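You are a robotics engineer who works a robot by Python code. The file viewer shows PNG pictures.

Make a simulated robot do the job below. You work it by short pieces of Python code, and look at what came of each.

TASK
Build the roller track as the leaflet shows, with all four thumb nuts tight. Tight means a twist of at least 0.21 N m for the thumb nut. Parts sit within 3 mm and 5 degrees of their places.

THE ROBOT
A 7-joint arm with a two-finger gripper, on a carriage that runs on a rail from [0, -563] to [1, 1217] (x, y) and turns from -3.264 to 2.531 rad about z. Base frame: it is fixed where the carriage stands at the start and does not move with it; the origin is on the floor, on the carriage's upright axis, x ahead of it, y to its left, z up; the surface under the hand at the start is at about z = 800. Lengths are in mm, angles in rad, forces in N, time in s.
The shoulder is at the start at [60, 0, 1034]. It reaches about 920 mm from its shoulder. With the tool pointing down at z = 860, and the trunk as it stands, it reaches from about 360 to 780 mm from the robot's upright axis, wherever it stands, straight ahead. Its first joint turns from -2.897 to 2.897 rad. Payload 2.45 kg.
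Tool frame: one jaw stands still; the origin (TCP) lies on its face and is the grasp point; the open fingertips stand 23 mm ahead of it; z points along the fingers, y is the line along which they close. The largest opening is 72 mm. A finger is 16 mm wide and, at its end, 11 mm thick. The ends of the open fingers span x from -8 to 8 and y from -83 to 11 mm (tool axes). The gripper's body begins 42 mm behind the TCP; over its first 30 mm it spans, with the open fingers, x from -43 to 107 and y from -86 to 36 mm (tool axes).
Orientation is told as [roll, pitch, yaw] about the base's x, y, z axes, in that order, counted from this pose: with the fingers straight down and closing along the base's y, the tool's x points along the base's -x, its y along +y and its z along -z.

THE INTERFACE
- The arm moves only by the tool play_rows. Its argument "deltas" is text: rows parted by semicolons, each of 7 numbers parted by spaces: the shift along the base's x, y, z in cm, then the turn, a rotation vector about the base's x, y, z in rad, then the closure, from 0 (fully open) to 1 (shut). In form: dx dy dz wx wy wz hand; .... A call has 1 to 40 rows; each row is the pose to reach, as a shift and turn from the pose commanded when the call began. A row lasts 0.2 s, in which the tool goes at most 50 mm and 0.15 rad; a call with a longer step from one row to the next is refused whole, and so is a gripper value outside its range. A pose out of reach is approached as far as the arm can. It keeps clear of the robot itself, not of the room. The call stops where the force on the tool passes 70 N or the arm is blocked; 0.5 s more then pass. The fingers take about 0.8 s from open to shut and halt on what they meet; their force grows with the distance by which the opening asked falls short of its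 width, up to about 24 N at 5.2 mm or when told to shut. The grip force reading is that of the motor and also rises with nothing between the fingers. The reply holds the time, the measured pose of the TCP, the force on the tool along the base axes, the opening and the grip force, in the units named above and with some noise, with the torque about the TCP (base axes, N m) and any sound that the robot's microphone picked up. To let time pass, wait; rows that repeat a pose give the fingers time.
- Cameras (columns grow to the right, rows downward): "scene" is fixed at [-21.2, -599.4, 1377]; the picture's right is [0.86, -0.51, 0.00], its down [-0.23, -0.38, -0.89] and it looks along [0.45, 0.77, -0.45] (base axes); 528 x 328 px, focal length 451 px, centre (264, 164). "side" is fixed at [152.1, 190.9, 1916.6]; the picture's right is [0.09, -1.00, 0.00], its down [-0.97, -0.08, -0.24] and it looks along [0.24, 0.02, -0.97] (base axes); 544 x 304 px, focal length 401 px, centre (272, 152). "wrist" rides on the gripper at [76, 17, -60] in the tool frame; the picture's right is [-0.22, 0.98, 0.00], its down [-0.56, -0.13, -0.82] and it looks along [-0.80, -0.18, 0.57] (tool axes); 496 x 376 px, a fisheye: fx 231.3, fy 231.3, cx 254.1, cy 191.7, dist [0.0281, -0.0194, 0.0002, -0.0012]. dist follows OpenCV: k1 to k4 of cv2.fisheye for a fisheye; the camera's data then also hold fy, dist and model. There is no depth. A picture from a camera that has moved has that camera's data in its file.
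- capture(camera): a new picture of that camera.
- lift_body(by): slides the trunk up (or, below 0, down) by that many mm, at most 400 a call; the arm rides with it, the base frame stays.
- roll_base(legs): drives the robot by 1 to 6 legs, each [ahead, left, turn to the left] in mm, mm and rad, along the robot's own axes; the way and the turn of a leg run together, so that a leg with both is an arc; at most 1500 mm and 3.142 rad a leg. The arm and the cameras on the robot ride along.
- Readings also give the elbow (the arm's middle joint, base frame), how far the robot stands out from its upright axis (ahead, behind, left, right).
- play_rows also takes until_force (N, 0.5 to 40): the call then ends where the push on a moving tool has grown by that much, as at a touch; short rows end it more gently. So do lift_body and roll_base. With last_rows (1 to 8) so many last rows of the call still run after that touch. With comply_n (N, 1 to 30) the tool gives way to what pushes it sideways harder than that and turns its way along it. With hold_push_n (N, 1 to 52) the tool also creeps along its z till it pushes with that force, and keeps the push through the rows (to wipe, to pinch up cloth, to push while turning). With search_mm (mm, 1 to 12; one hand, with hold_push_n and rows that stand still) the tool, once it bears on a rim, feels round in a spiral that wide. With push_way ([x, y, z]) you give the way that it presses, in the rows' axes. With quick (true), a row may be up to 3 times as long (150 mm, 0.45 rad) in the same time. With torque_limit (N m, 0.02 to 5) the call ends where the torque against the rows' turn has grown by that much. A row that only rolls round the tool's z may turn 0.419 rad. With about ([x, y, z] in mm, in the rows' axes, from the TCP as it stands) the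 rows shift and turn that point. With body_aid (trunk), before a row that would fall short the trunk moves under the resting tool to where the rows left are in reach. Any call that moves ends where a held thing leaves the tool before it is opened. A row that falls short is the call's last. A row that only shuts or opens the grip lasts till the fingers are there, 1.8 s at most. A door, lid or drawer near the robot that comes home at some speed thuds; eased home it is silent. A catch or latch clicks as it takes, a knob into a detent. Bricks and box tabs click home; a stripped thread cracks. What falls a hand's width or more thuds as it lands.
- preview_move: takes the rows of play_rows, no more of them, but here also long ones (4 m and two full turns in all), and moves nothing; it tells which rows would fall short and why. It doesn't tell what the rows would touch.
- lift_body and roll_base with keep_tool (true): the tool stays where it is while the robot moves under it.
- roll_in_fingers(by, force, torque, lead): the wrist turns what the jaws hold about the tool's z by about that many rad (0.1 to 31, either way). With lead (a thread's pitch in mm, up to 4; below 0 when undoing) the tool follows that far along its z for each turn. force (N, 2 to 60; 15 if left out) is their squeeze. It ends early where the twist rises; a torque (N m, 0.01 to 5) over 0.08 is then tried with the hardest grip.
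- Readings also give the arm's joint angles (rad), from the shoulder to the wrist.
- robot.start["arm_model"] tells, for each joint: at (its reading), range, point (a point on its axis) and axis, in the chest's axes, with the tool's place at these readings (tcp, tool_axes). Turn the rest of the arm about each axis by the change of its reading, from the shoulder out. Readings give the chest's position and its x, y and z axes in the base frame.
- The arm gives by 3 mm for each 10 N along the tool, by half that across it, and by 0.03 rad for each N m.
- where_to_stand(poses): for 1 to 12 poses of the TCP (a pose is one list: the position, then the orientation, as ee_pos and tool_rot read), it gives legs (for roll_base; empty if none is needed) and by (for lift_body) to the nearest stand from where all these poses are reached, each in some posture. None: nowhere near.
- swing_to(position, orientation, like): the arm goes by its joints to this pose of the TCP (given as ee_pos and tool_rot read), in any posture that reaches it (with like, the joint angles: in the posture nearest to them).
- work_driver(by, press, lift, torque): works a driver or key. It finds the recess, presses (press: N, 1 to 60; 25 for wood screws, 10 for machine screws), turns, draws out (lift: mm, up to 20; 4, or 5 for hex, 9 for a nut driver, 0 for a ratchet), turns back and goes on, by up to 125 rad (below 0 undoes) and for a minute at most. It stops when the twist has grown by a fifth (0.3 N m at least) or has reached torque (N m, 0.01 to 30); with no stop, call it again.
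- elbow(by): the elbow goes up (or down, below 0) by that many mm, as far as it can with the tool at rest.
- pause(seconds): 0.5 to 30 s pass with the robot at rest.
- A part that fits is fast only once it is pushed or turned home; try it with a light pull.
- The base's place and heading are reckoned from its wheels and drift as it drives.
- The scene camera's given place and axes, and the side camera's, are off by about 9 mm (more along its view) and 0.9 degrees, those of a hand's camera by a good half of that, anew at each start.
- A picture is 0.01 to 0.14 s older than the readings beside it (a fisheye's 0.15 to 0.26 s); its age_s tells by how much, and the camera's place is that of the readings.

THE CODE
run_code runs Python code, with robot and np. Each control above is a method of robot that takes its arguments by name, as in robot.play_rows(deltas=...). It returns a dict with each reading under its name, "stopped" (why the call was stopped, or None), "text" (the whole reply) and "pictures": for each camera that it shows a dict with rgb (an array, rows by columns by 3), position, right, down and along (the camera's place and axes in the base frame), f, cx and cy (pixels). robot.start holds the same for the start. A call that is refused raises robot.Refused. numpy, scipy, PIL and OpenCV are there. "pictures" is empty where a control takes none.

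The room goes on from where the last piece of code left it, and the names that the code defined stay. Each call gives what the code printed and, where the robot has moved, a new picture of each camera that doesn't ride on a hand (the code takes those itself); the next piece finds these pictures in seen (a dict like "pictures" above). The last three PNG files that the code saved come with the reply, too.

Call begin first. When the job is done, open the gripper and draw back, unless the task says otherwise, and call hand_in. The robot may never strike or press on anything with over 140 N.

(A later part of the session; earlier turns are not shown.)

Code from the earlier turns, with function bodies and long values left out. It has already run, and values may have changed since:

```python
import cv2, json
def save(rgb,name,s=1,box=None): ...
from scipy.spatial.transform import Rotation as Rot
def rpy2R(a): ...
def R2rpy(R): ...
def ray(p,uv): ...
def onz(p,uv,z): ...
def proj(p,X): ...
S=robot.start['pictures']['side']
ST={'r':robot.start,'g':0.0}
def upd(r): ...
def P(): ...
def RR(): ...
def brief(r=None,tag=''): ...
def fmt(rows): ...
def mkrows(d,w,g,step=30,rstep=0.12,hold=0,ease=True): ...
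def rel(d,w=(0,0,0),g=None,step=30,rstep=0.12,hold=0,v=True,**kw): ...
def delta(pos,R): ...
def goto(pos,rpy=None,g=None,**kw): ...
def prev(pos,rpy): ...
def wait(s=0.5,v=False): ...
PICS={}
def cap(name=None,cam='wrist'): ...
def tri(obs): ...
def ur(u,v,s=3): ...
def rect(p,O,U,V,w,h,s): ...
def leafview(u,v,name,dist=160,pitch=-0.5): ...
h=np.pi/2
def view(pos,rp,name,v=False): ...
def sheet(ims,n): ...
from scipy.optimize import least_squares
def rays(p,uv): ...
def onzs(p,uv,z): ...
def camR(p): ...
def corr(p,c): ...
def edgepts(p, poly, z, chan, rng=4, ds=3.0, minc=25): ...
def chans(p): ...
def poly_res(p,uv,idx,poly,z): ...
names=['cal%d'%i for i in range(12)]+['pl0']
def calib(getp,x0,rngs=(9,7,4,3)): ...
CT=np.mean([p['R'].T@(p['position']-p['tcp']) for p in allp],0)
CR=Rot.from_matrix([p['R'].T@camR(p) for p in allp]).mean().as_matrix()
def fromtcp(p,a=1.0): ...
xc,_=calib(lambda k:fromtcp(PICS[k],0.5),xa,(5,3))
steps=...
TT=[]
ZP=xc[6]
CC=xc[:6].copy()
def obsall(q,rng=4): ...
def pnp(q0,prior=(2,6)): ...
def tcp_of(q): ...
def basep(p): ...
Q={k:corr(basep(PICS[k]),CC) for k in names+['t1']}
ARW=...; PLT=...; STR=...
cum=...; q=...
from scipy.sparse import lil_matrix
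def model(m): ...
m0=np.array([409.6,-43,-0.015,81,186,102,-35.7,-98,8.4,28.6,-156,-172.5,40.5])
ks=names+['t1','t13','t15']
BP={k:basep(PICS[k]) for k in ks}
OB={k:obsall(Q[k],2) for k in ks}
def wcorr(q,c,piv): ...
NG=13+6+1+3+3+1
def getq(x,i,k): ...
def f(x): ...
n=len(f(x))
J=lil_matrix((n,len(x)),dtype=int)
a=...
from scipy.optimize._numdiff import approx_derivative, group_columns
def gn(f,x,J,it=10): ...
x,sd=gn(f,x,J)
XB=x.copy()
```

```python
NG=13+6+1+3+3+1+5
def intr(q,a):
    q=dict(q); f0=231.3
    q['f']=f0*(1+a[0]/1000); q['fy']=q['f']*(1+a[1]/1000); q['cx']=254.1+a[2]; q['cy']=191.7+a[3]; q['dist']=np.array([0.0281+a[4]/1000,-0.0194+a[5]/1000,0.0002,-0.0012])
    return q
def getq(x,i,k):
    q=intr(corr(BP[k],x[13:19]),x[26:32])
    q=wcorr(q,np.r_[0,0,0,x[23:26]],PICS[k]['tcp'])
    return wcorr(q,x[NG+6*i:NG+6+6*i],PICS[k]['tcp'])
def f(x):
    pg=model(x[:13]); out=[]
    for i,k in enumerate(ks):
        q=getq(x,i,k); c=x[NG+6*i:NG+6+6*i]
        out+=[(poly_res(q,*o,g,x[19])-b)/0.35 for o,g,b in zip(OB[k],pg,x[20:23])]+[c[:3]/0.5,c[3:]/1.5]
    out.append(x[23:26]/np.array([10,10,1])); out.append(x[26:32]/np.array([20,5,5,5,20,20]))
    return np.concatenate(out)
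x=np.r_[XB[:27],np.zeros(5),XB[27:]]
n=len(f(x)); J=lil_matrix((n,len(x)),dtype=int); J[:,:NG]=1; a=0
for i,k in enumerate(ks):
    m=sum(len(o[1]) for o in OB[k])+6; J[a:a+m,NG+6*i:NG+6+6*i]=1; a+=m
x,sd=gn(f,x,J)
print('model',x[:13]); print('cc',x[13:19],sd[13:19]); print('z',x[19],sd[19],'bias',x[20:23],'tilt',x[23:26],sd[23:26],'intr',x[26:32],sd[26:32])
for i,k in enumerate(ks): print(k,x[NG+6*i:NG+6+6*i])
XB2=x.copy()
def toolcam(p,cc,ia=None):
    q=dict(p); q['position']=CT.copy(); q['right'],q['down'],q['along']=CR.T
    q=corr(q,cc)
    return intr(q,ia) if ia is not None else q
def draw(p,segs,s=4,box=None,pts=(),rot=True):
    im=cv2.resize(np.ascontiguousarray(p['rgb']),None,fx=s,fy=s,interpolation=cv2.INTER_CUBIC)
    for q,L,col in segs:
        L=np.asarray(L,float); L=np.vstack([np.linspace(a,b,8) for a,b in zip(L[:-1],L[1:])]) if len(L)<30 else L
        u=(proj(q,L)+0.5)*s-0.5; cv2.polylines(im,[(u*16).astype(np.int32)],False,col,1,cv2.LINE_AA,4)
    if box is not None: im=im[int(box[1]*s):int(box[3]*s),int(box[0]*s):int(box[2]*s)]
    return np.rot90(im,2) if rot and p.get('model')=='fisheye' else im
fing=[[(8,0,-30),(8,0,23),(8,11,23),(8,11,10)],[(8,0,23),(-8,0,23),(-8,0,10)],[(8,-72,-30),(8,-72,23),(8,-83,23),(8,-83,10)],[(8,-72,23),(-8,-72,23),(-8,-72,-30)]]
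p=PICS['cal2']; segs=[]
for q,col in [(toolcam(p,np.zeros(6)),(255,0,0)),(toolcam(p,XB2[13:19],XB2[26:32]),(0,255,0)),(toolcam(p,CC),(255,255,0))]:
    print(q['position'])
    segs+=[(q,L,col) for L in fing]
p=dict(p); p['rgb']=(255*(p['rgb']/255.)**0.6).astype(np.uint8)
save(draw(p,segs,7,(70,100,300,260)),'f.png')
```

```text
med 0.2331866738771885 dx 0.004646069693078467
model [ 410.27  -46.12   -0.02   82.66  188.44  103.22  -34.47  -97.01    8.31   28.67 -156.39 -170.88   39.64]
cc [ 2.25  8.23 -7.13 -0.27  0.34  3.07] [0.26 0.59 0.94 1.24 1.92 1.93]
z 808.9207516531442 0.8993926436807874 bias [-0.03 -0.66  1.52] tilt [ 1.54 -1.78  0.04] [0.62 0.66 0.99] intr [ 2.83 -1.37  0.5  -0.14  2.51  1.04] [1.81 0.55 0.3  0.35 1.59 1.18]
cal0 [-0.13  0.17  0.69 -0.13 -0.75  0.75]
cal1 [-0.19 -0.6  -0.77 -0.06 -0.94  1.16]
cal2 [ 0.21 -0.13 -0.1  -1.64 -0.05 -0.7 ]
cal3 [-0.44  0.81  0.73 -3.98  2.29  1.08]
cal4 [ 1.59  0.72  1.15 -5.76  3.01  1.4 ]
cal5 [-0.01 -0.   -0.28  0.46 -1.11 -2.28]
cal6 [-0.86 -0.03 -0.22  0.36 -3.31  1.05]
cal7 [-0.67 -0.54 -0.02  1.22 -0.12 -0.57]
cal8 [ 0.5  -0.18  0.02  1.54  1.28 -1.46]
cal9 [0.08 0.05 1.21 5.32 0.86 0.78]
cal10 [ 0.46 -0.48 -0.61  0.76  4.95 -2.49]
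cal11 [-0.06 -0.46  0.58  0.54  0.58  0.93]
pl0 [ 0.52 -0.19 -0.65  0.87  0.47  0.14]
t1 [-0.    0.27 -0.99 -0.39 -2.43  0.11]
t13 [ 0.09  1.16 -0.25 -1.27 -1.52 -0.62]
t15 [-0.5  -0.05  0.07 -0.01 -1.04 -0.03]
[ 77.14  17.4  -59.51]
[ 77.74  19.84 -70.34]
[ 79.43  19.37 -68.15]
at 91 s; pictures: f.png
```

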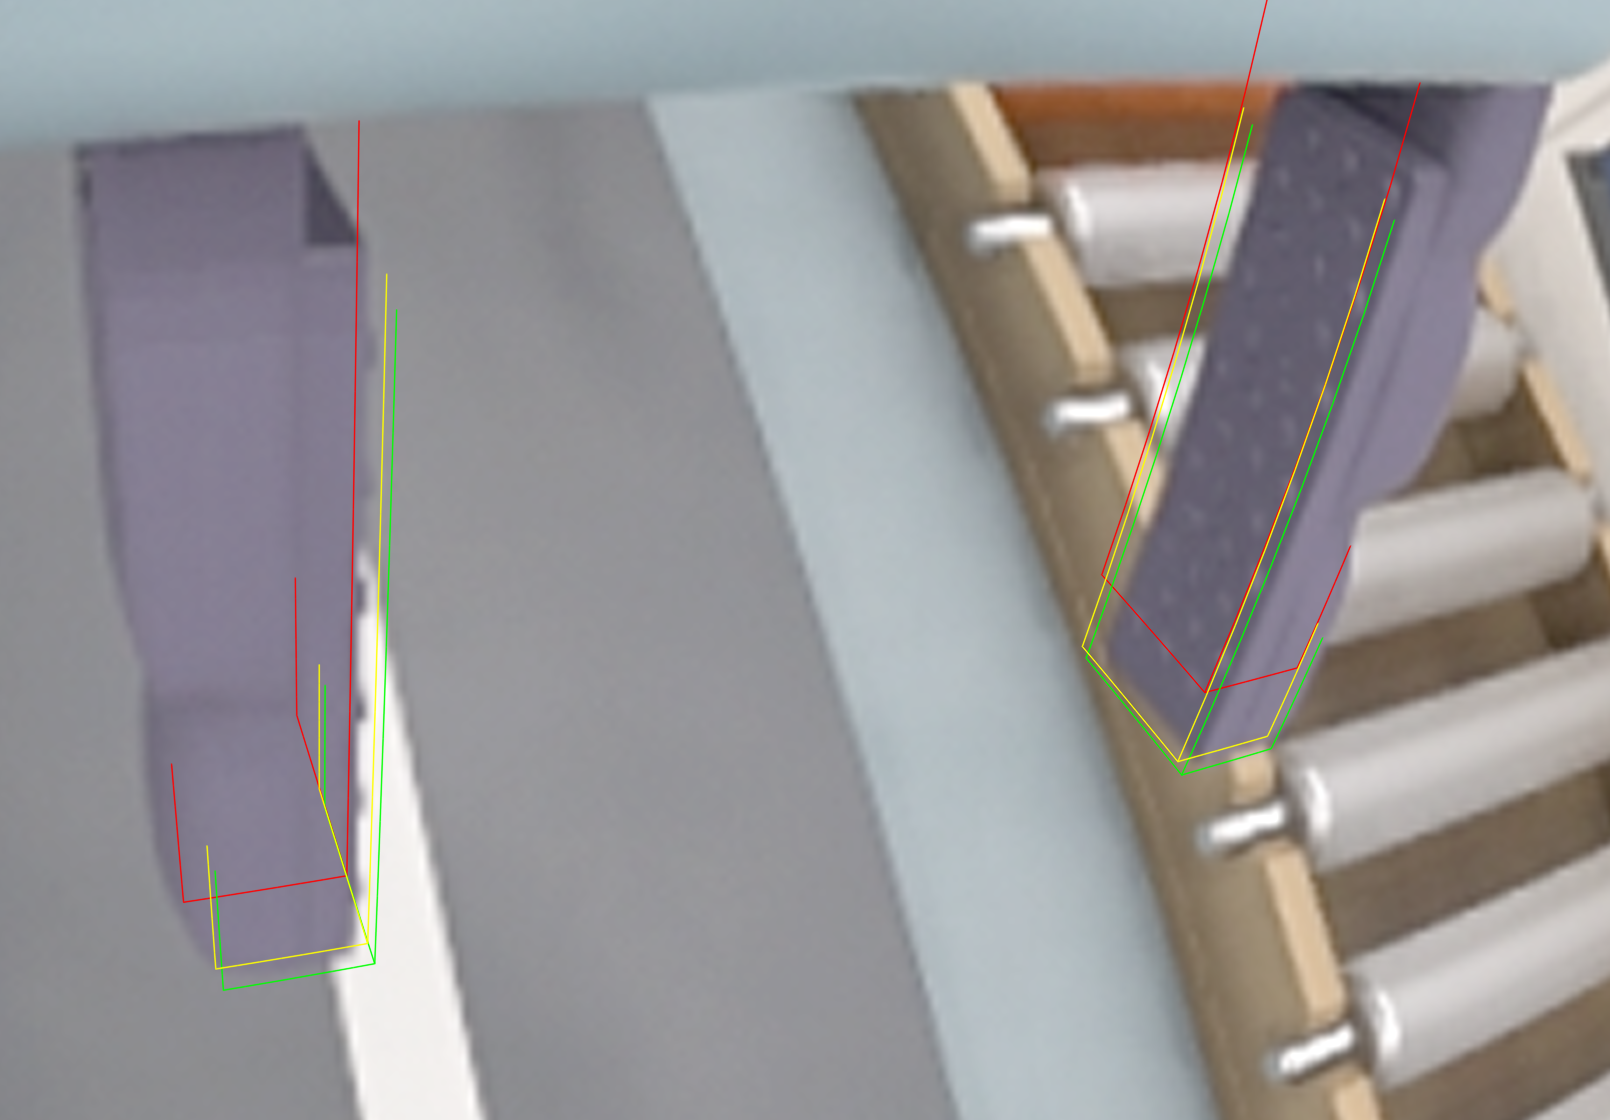

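```python
CMD={'p':None,'R':None}
goto([410,-10,870],[0,0,0],g=0.8); wait(0.5,True)
goto([410,-10,842],[0,0,0],v=False); wait(0.5,True)
r=rel([0,0,-16],step=1,until_force=3); wait(0.6,True)
p=cap('touch0')
for i in range(4):
    rel([0,0,0.5],v=False); r=wait(0.6); p=cap(); print(P(),p['position']-camR(p)@CR.T@CT,r['mean force'])
rel([0,0,60])
```

```text
t 92.3 pos [410.6, -10.9, 870.8] rot [-0.001, 0.005, -0.003] F [0.5, -0.3, 0.0] T [0.0, -0.03, 0.01] w 14.4 gf 0.1 stop: None
    joints allow a turn about the tool's z of: [5.76, -3.665]
 t 92.8 pos [410.7, -10.9, 871.0] rot [-0.001, 0.005, -0.003] F [-0.1, 0.9, -0.5] T [-0.03, 0.01, 0.0] w 14.4 gf 0.0 stop: None
    mean force: [-0.43, -0.2, 0.04]
 t 93.9 pos [409.4, -10.8, 841.0] rot [-0.005, -0.003, 0.005] F [0.3, 0.4, 1.1] T [0.03, -0.01, 0.01] w 14.4 gf 0.1 stop: None
    mean force: [0.01, 0.08, -0.38]
 t 96.4 pos [410.2, -11.6, 833.8] rot [-0.005, -0.003, 0.005] F [0.0, 0.8, 0.2] T [-0.02, -0.01, 0.01] w 14.4 gf 0.0 stop: stopped in row 10: the force on the tool changed by as much as was asked; the commanded pose now lies on the row's line, as far along as the tool got
    joints allow a turn about the tool's z of: [5.76, -3.84] | stopped in row 10: the force on the tool changed by as much as was asked; the commanded pose now lies on the row's line, as far along as the tool got
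 t 97.0 pos [410.2, -11.6, 833.8] rot [-0.005, -0.003, 0.005] F [-0.1, 0.9, -0.2] T [-0.01, 0.0, 0.02] w 14.4 gf 0.0 stop: None
    mean force: [0.04, -0.06, 0.19]
[410.2 -11.6 833.8] [408.87 -11.21 832.8 ] [-0.09, -0.02, 0.07]
[409.9  -8.6 834. ] [409.14  -9.97 834.31] [0.2, 0.14, 0.04]
[410.3  -9.7 835.6] [410.09 -10.58 835.42] [-0.14, -0.06, -0.11]
[410.3  -9.7 835.6] [410.09 -10.58 835.42] [0.28, 0.04, 0.24]
 t 101.8 pos [408.4, -8.7, 895.0] rot [-0.005, -0.005, 0.005] F [-0.2, 0.2, 0.7] T [0.01, 0.02, 0.0] w 14.4 gf 0.0 stop: None
    joints allow a turn about the tool's z of: [5.76, -3.665]
at 102 s; pictures: scene, side
```

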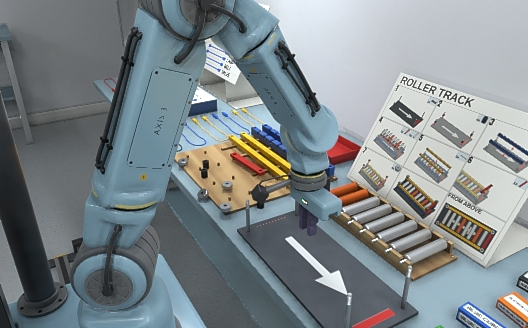

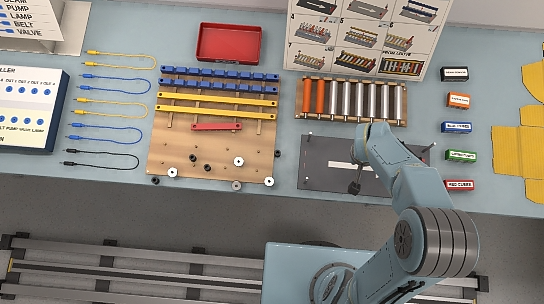

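```python
def meas(p=None):
    p=p or cap()
    return 0.5*(P()+p['position']-camR(p)@CR.T@CT)
def MF(r=None): return np.array((r or ST['r']).get('mean force',ST['r']['force']),float)
goto([410,-10,836],[0,0,0],step=20,v=False); wait(0.5)
z0=0
for i in range(9):
    r=rel([0,0,-0.7],hold=4,v=False); z0-=0.7; m=meas(); print(round(z0,1),m,MF())
    if MF()[2]>5: break
PICS['touch1']=cap()
rel([0,0,60])
```

```text
-0.7 [410.25 -11.37 835.49] [-0.08  0.02  0.2 ]
-1.4 [410.5  -11.36 834.44] [ 0.33  0.26 -0.19]
-2.1 [410.5  -11.41 834.49] [-0.31 -0.22  0.08]
-2.8 [411.44 -11.15 833.55] [0.25 0.11 0.  ]
-3.5 [409.81 -11.66 834.07] [-0.09 -0.08  0.99]
-4.2 [409.82 -11.7  834.05] [-0.08  0.02  3.01]
-4.9 [409.82 -11.7  834.05] [-0.18  0.15  2.94]
-5.6 [410.22 -11.97 833.31] [-0.3   0.51  5.87]
 t 113.2 pos [409.8, -12.8, 891.8] rot [0.008, 0.001, 0.0] F [0.5, -0.2, 0.3] T [0.0, 0.01, -0.03] w 14.4 gf 0.0 stop: None
    joints allow a turn about the tool's z of: [5.76, -3.665]
at 113 s; pictures: scene, side
```

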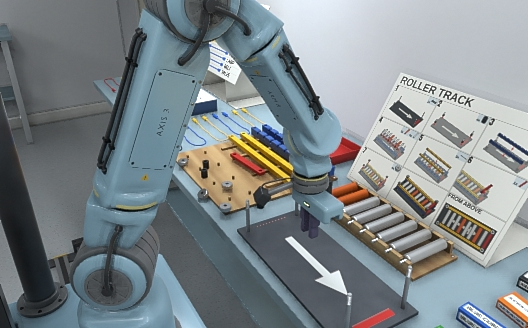

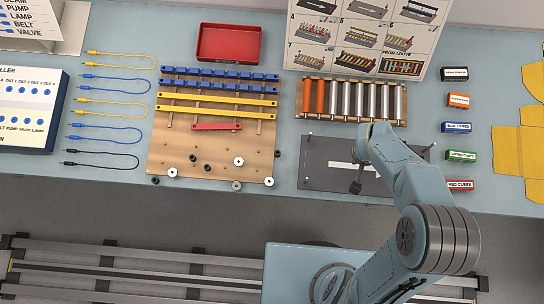

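```python
IA=XB2[26:32].copy(); CC=XB2[13:19].copy(); ARW,STR,PLT=model(XB2[:13]); ZP=XB2[19]
def cam(p): return intr(corr(basep(p),CC),IA)
for k in ['touch0','touch1']:
    q,e=pnp(cam(PICS[k])); t,R=tcp_of(q); print(k,t,PICS[k]['tcp'],R2rpy(R)*1000,R2rpy(PICS[k]['R'])*1000,e,'tip above plate',t[2]-23-ZP)
SXY={'NL':(348,118),'FL':(474,116),'NR':(343,-209),'FR':(468,-211)}
goto([410,-10,960],[0,0,0],g=0,v=False)
for k,(sx,sy) in SXY.items():
    for j,(yaw,off) in enumerate([(0,(5,25)),(h,(-25,5)),(-h,(25,-5))]):
        if k[0]=='N' and j==1: off=(-10,0)
        view([sx+off[0],sy+off[1],925],[0,0,yaw],'st%s%d'%(k,j))
    goto([sx+10,sy,950],[0,0,0],v=False)
save(sheet([np.rot90(PICS['st%s%d'%(k,j)]['rgb'][:250,100:400],2) for j in range(3) for k in SXY],4),'st.png',1.5)
```

```text
touch0 [409.02  -9.71 831.61] [410.2 -11.6 833.8] [ -4.95 -24.69   5.26] [-5. -3.  5.] 0.22815571105866445 tip above plate -0.31176586331207545
touch1 [410.03 -10.69 831.66] [409.6 -11.1 833.6] [  2.26 -19.32   0.37] [4. 0. 2.] 0.2530759651351794 tip above plate -0.259270846484128
at 175 s; pictures: scene, side, st.png
```

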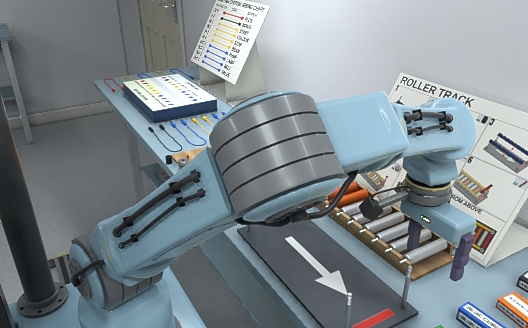

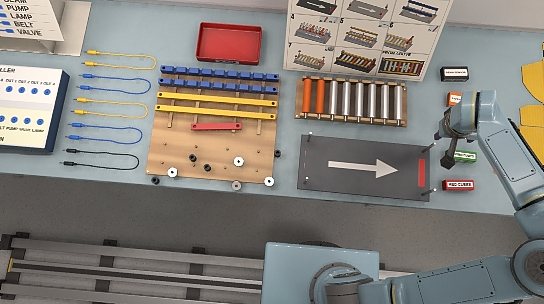

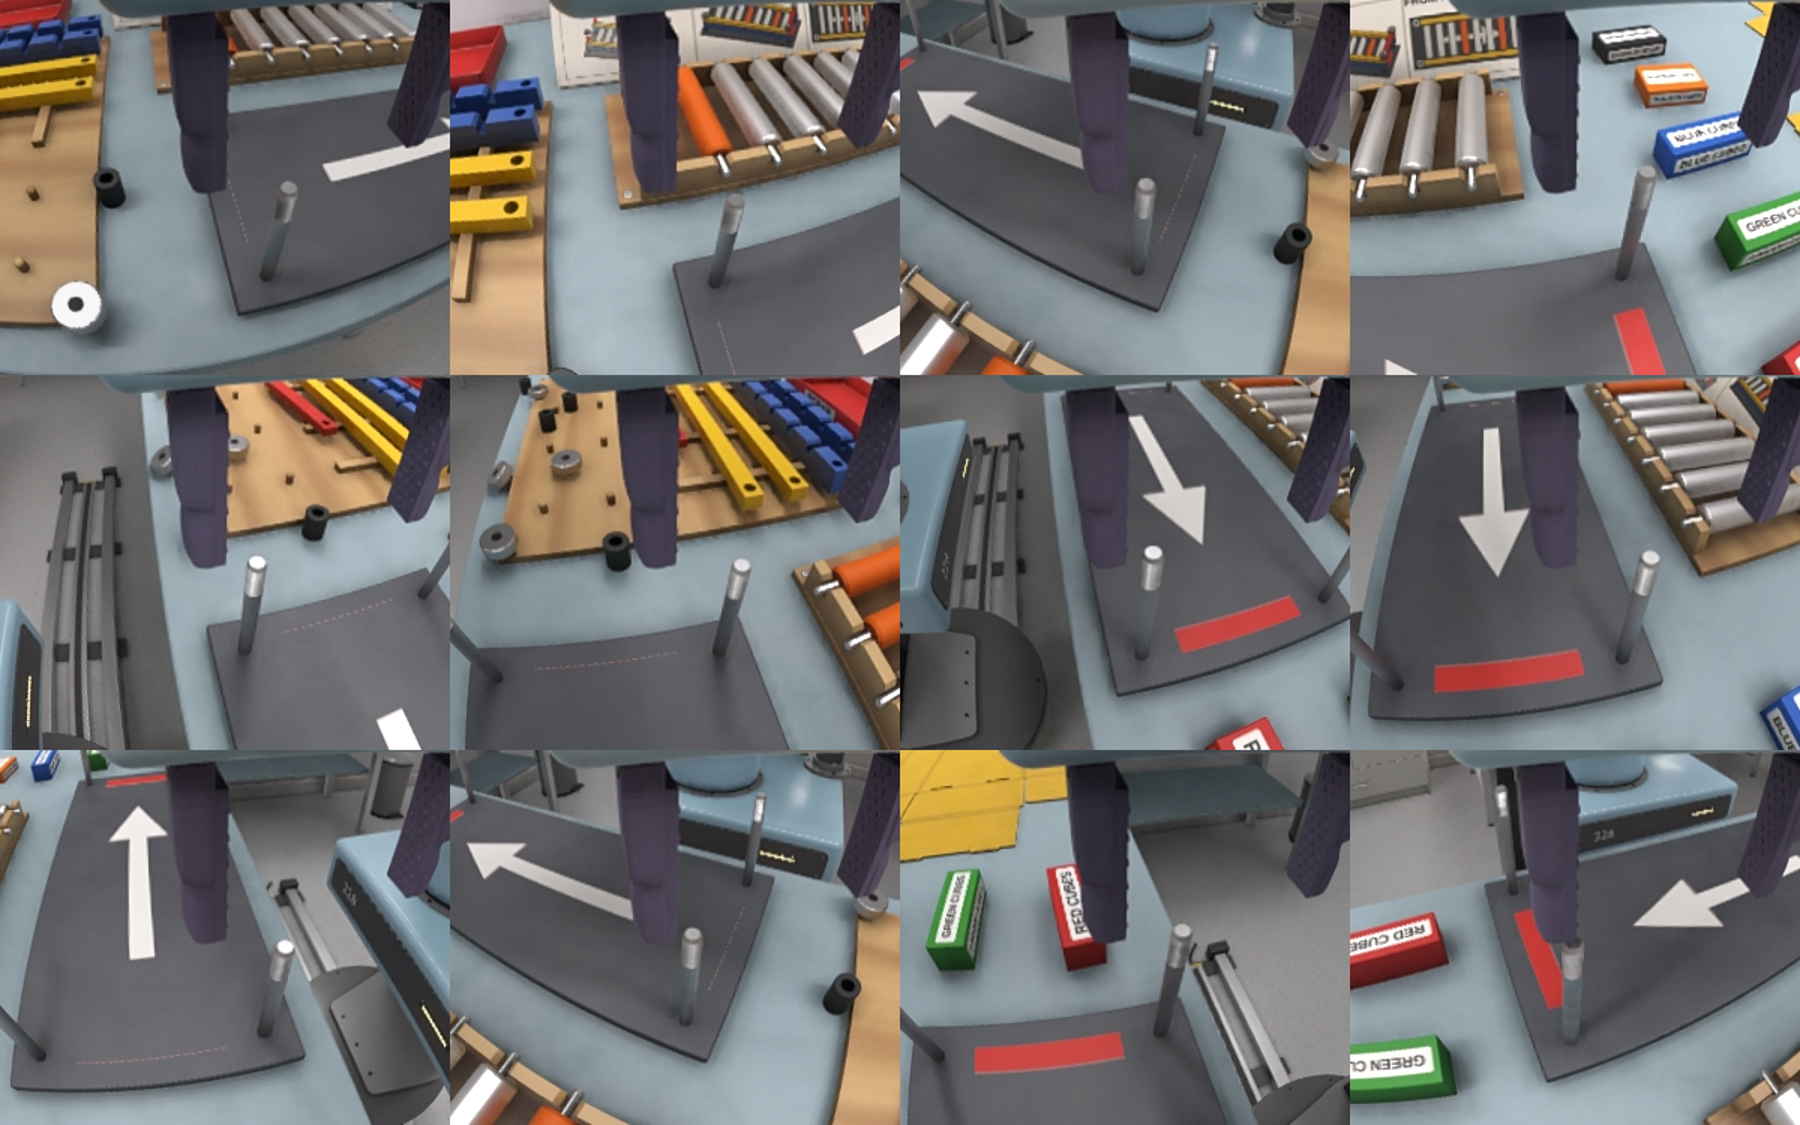

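```python
print(ST['r']['text'])
for k in SXY:
    for j in range(3):
        p=PICS['st%s%d'%(k,j)]; print(k,j,p['tcp'],R2rpy(p['R']))
def diffcam(a,b):
    return np.abs(cv2.GaussianBlur(a.astype(float),(3,3),0)/a.mean()-cv2.GaussianBlur(b.astype(float),(3,3),0)/b.mean()).max(2)
s=cap(cam='side') if False else robot.capture(camera='side')['pictures']['side']
save(np.clip(diffcam(s['rgb'],S['rgb'])*400,0,255),'d.png',2)
```

```text
time_s: 174.7
ee_pos: [478.1, -211.2, 950.3]
tool_rot: [0.002, -0.002, 0.002]
force: [0.3, -0.4, -0.9]
torque: [-0.01, -0.03, 0.01]
gripper_width: 72.2
grip_force: 0.2
joint angles: [1.335, 0.829, 1.412, 1.836, -1.302, 1.511, -0.113]
elbow: [167.4, -286.5, 1204.1]
joints allow a turn about the tool's z of: [5.934, -2.793]
trunk travel left (down, up): [-417.0, 173.0]
robot x, y, heading: [-1.8, -0.7, 0.001]
stands out: [525.0, 228.0, 1427.0, 773.0]
chest position: [1.1, 0.1, 934.0]
chest axes: [[1.0, 0.0, 0.0], [0.0, 1.0, 0.0], [0.0, 0.0, 1.0]]
NL 0 [355.2 144.  923.3] [-0.    0.01  0.  ]
NL 1 [336.9 116.9 925.1] [-0.    0.    1.57]
NL 2 [373.4 113.8 924.7] [ 0.    0.   -1.56]
FL 0 [480.7 141.2 927.8] [-0. -0. -0.]
FL 1 [448.8 121.4 924.2] [-0.    0.    1.57]
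FL 2 [483.6 113.  925.6] [ 0.    0.01 -2.5 ]
NR 0 [483.3 111.5 925.3] [ 0.    0.01 -2.5 ]
NR 1 [ 335.5 -208.3  924.2] [0.   0.   1.57]
NR 2 [ 366.5 -214.3  926.5] [-0.   -0.01 -1.57]
FR 0 [ 472.7 -186.7  924.5] [ 0.01  0.   -0.  ]
FR 1 [ 444.8 -204.6  924.8] [0.   0.   1.58]
FR 2 [ 465.4 -211.4  925.6] [-0.01  0.    2.99]
at 175 s; pictures: d.png
```

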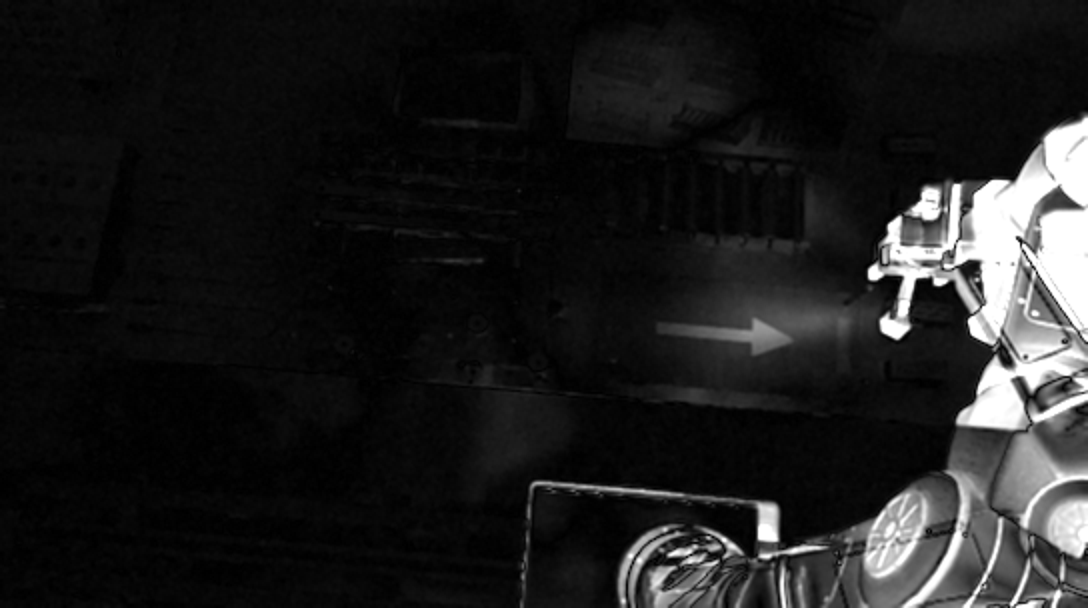

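```python
r=upd(robot.elbow(by=200)); print(r['text'])
class Halt(Exception): pass
E={'p':meas(),'a':np.array(ST['r']['tool_rot'],float)}
def extra(r):
    return [l for l in r['text'].split('\n') if not any(l.startswith(k) for k in ['time_s','ee_pos','tool_rot','force:','torque:','gripper_width','grip_force','joint angles','elbow','trunk travel','robot x','stands out','chest','joints allow','mean force'])]
def brief(r=None,tag=''):
    r=r or ST['r']
    print(tag,'t',r.get('time_s'),'pos',r['ee_pos'],'est',np.round(E['p'],1),'rot',r['tool_rot'],'F',r.get('mean force',r['force']),'T',r['torque'],'w',r['gripper_width'],'gf',r['grip_force'])
    e=extra(r)
    if e: print('   ',' | '.join(e))
def resync():
    E['p']=meas(); a=np.array(ST['r']['tool_rot'],float); a[2]+=2*np.pi*np.round((E['a'][2]-a[2])/(2*np.pi)); E['a']=a
def mv(pos=None,a=None,g=None,d=None,step=30,rstep=0.12,hold=0,v=False,soft=False,blend=0.3,**kw):
    # E is the estimate of the commanded pose
    if g is None: g=ST['g']
    ST['g']=g
    p0=E['p'].copy(); a0=E['a'].copy()
    p1=p0+np.array(d,float) if d is not None else (p0 if pos is None else np.array([p0[i] if pos[i] is None else pos[i] for i in range(3)],float))
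    a1=a0 if a is None else np.array(a,float)
    if abs(a1[2]-a0[2])>2.8:
        mv((p0+p1)/2,(a0+a1)/2,g,step=step,rstep=rstep); return mv(p1,a1,g,step=step,rstep=rstep,hold=hold,v=v,**kw)
    n=max(1,int(np.ceil(max(np.linalg.norm(p1-p0)/step,np.linalg.norm(a1-a0)/rstep)-1e-6)))
    if 3<=n<=38-hold and step>5:
        inc=np.array([0.5]+[1]*(n-1)+[0.5]); s=np.cumsum(inc)/inc.sum()
    else: s=np.arange(1,n+1)/n
    Ra=rpy2R(a0)
    rows=[list((p1-p0)*t)+list(Rot.from_matrix(rpy2R(a0+(a1-a0)*t)@Ra.T).as_rotvec())+[g] for t in s]
    rows+=[rows[-1]]*hold
    r=upd(robot.play_rows(deltas=fmt(rows),**kw))
    E['p']=p1; E['a']=a1
    err=np.linalg.norm(P()-p1); rerr=np.linalg.norm(Rot.from_matrix(RR()@rpy2R(a1).T).as_rotvec())
    special=any(k in kw for k in ('hold_push_n','comply_n'))
    if r['stopped'] or special or ((err>5 or rerr>0.04) and not soft):
        if r['stopped'] and not special and 'until_force' in kw and rerr<0.04: E['p']=meas()
        else: resync()
        brief(r)
        if not ('until_force' in kw or special or 'torque_limit' in kw or soft): raise Halt('off by %.1f mm %.3f rad'%(err,rerr))
        return r
    if np.linalg.norm(r['force'])<2.5 and np.linalg.norm(p1-p0)>3 and blend and not soft:
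        E['p']=p1+blend*(P()-p1)
        da=np.array(r['tool_rot'])-a1; da[2]=(da[2]+np.pi)%(2*np.pi)-np.pi
        E['a']=a1+0.15*da
    if v or extra(r): brief(r)
    return r
def view(pos,a,name,**kw):
    mv(pos,a,**kw); wait(0.5); p=cap(name); p['r']=ST['r']; return p
```

```text
time_s: 176.5
ee_pos: [477.1, -208.9, 950.2]
tool_rot: [0.005, -0.003, 0.006]
force: [0.4, 0.0, -0.2]
torque: [0.0, -0.02, 0.01]
gripper_width: 72.2
grip_force: 0.1
joint angles: [0.935, 0.44, 0.625, 1.84, -0.607, 1.122, -0.49]
elbow: [197.7, -150.9, 1287.3]
out of reach, approached as far as the arm can: row 1
trunk travel left (down, up): [-417.0, 173.0]
robot x, y, heading: [-1.8, -0.7, 0.001]
stands out: [538.0, 228.0, 1427.0, 773.0]
chest position: [1.1, 0.2, 934.4]
chest axes: [[1.0, 0.0, 0.0], [0.0, 1.0, -0.0001], [0.0, 0.0001, 1.0]]
at 177 s; pictures: scene, side
```

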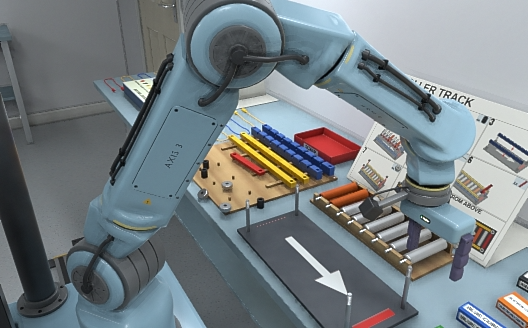

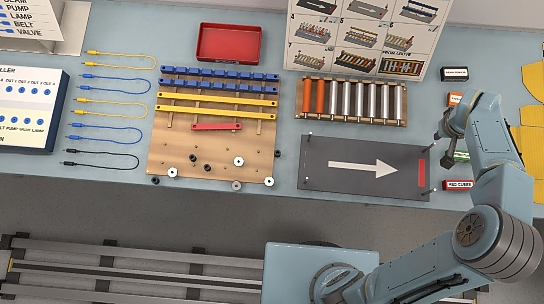

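```python
def sh(x,y): return (399.5-(x%450)/1.5,249.5-(y%375)/1.5)
tops={'NL':[('stNL0',(288,188)),('stNL1',(256,563)),('stNL2',(285,946))],'FL':[('stFL0',(735,200)),('stFL1',(740,565)),('stFL2',(692,934)),('stNR0',(1145,184))],'NR':[('stNR1',(1153,552)),('stNR2',(1183,931))],'FR':[('stFR0',(1646,173)),('stFR1',(1649,557)),('stFR2',(1573,950))]}
ST0={}
for k,o in tops.items():
    X,res=tri([(cam(PICS[n]),sh(*u)) for n,u in o]); ST0[k]=X; print(k,X,res)
def vrect(q,X,w,zlo,zhi,s):
    # vertical plane through X facing the camera
    d=np.array(X,float)-q['position']; d[2]=0; d/=np.linalg.norm(d); U=np.array([d[1],-d[0],0])
    return rect(q,np.array([X[0],X[1],zhi])-U*w/2,U,[0,0,-1],w,zhi-zlo,s)
ims=[]
for k,o in tops.items():
    for n,u in o:
        im=vrect(cam(PICS[n]),ST0[k],20,800,895,8).copy()
        for z in range(800,895,10): cv2.line(im,(0,(895-z)*8),(12,(895-z)*8),(255,0,0),1)
        for x_ in (80-32,80+32): 
            for y_ in range(0,760,24): cv2.line(im,(x_,y_),(x_,y_+4),(0,255,0),1)
        ims.append(im)
save(np.hstack(ims),'st2.png')
```

```text
NL [350.19 119.78 888.87] [0.85 0.77 0.34]
FL [473.76 117.77 888.88] [1.01 0.92 0.47 0.87]
NR [ 345.28 -209.93  899.58] [0.13 0.13]
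FR [ 469.8  -212.25  897.56] [0.76 1.64 1.35]
at 177 s; pictures: st2.png
```

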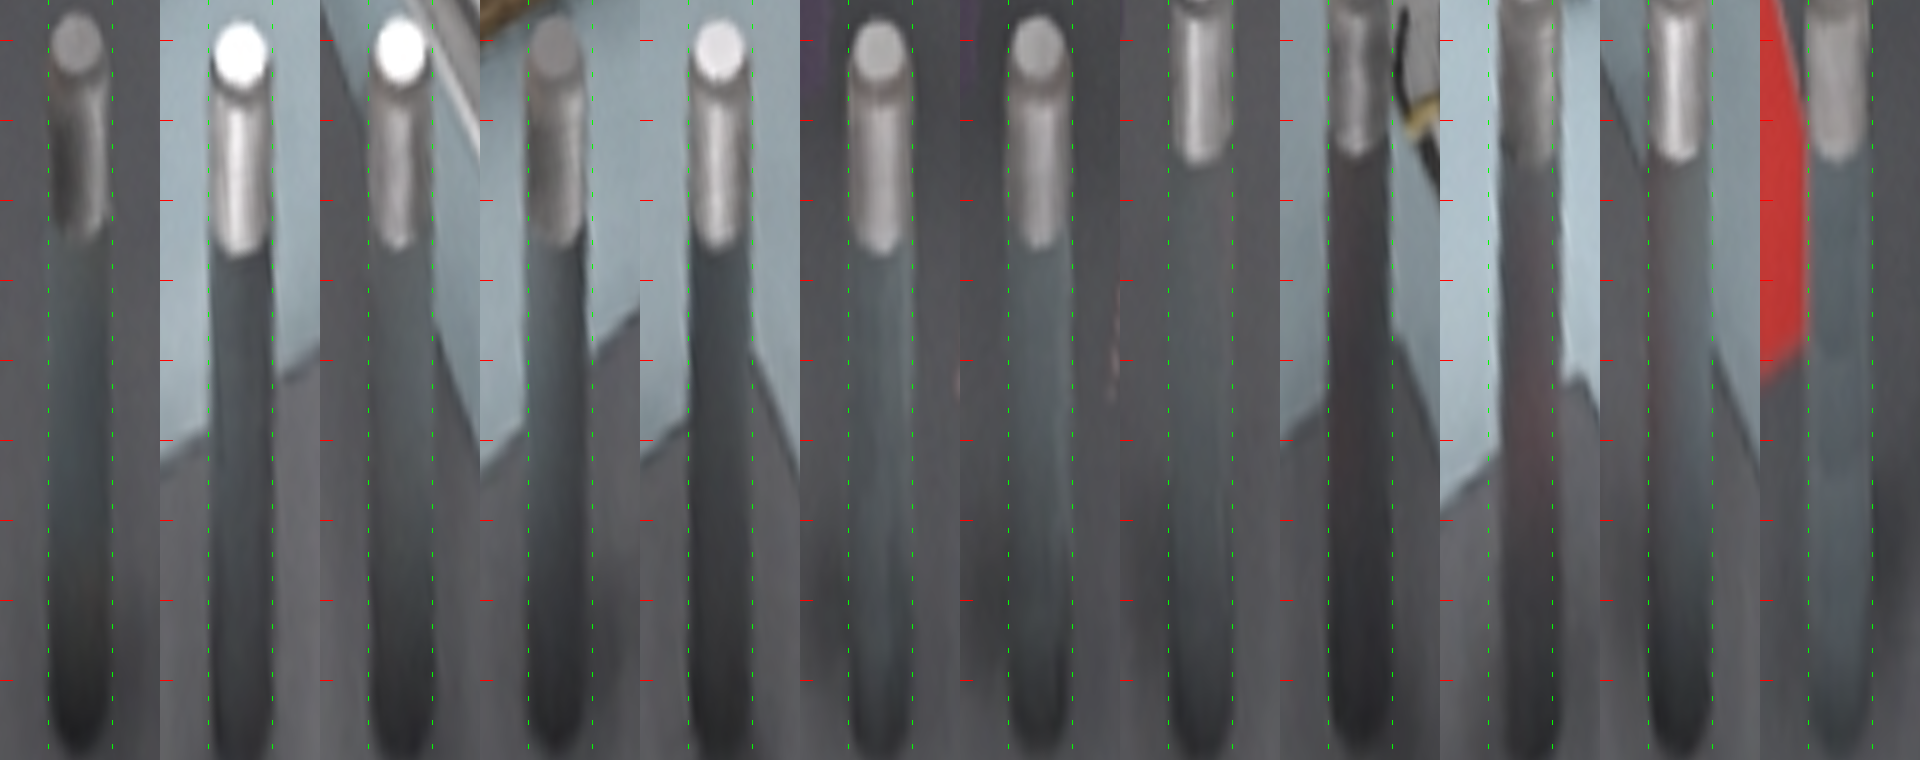

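```python
mv([430,100,980],[0,0,0])
vs=[([440,240,900],[0,0.2,0]),([380,270,900],[0,0.3,0]),([380,410,900],[0,0.3,0]),([350,520,900],[0,0.3,0]),([520,400,930],[0,0.4,0]),([600,400,950],[0,0.3,0])]
for i,v in enumerate(vs): view(v[0],v[1],'pb%d'%i)
save(sheet([np.rot90(PICS['pb%d'%i]['rgb'][:280],2) for i in range(6)],2),'pb.png',1.8)
print(ST['r']['joint angles'])
```

```text
t 191.6 pos [591.0, 401.1, 947.8] est [591.  400.5 948. ] rot [0.008, 0.303, 0.0] F [0.5, 0.3, 0.5] T [0.0, -0.01, -0.01] w 72.2 gf 0.0
    out of reach, approached as far as the arm can: row 4 (row 4: the arm is stretched; short by 8.0 mm and 0.0 rad)
Traceback (most recent call last):
  File "code25", line 4, in <module>
    for i,v in enumerate(vs): view(v[0],v[1],'pb%d'%i)
                              ~~~~^^^^^^^^^^^^^^^^^^^^
  File "code23", line 47, in view
    mv(pos,a,**kw); wait(0.5); p=cap(name); p['r']=ST['r']; return p
    ~~^^^^^^^^^^^^
  File "code23", line 38, in mv
    if not ('until_force' in kw or special or 'torque_limit' in kw or soft): raise Halt('off by %.1f mm %.3f rad'%(err,rerr))
                                                                             ^^^^^^^^^^^^^^^^^^^^^^^^^^^^^^^^^^^^^^^^^^^^^^^^
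Halt: off by 9.3 mm 0.009 rad
at 192 s; pictures: scene, side
```

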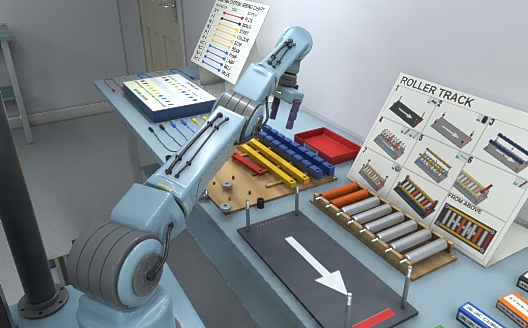

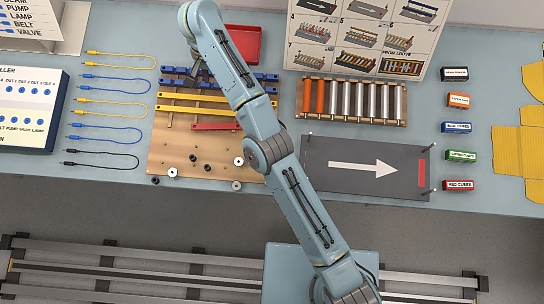

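```python
wait(0.5); cap('pb5')
save(sheet([np.rot90(PICS['pb%d'%i]['rgb'][:280],2) for i in range(4)],2),'pb.png',2)
save(sheet([np.rot90(PICS['pb%d'%i]['rgb'][:280],2) for i in range(4,6)],1),'pb2.png',2.8)
print(ST['r']['joint angles'])
```

```text
[-0.569, 1.232, 0.358, 0.178, -1.211, 2.606, -0.379]
at 192 s; pictures: scene, side, pb.png, pb2.png
```

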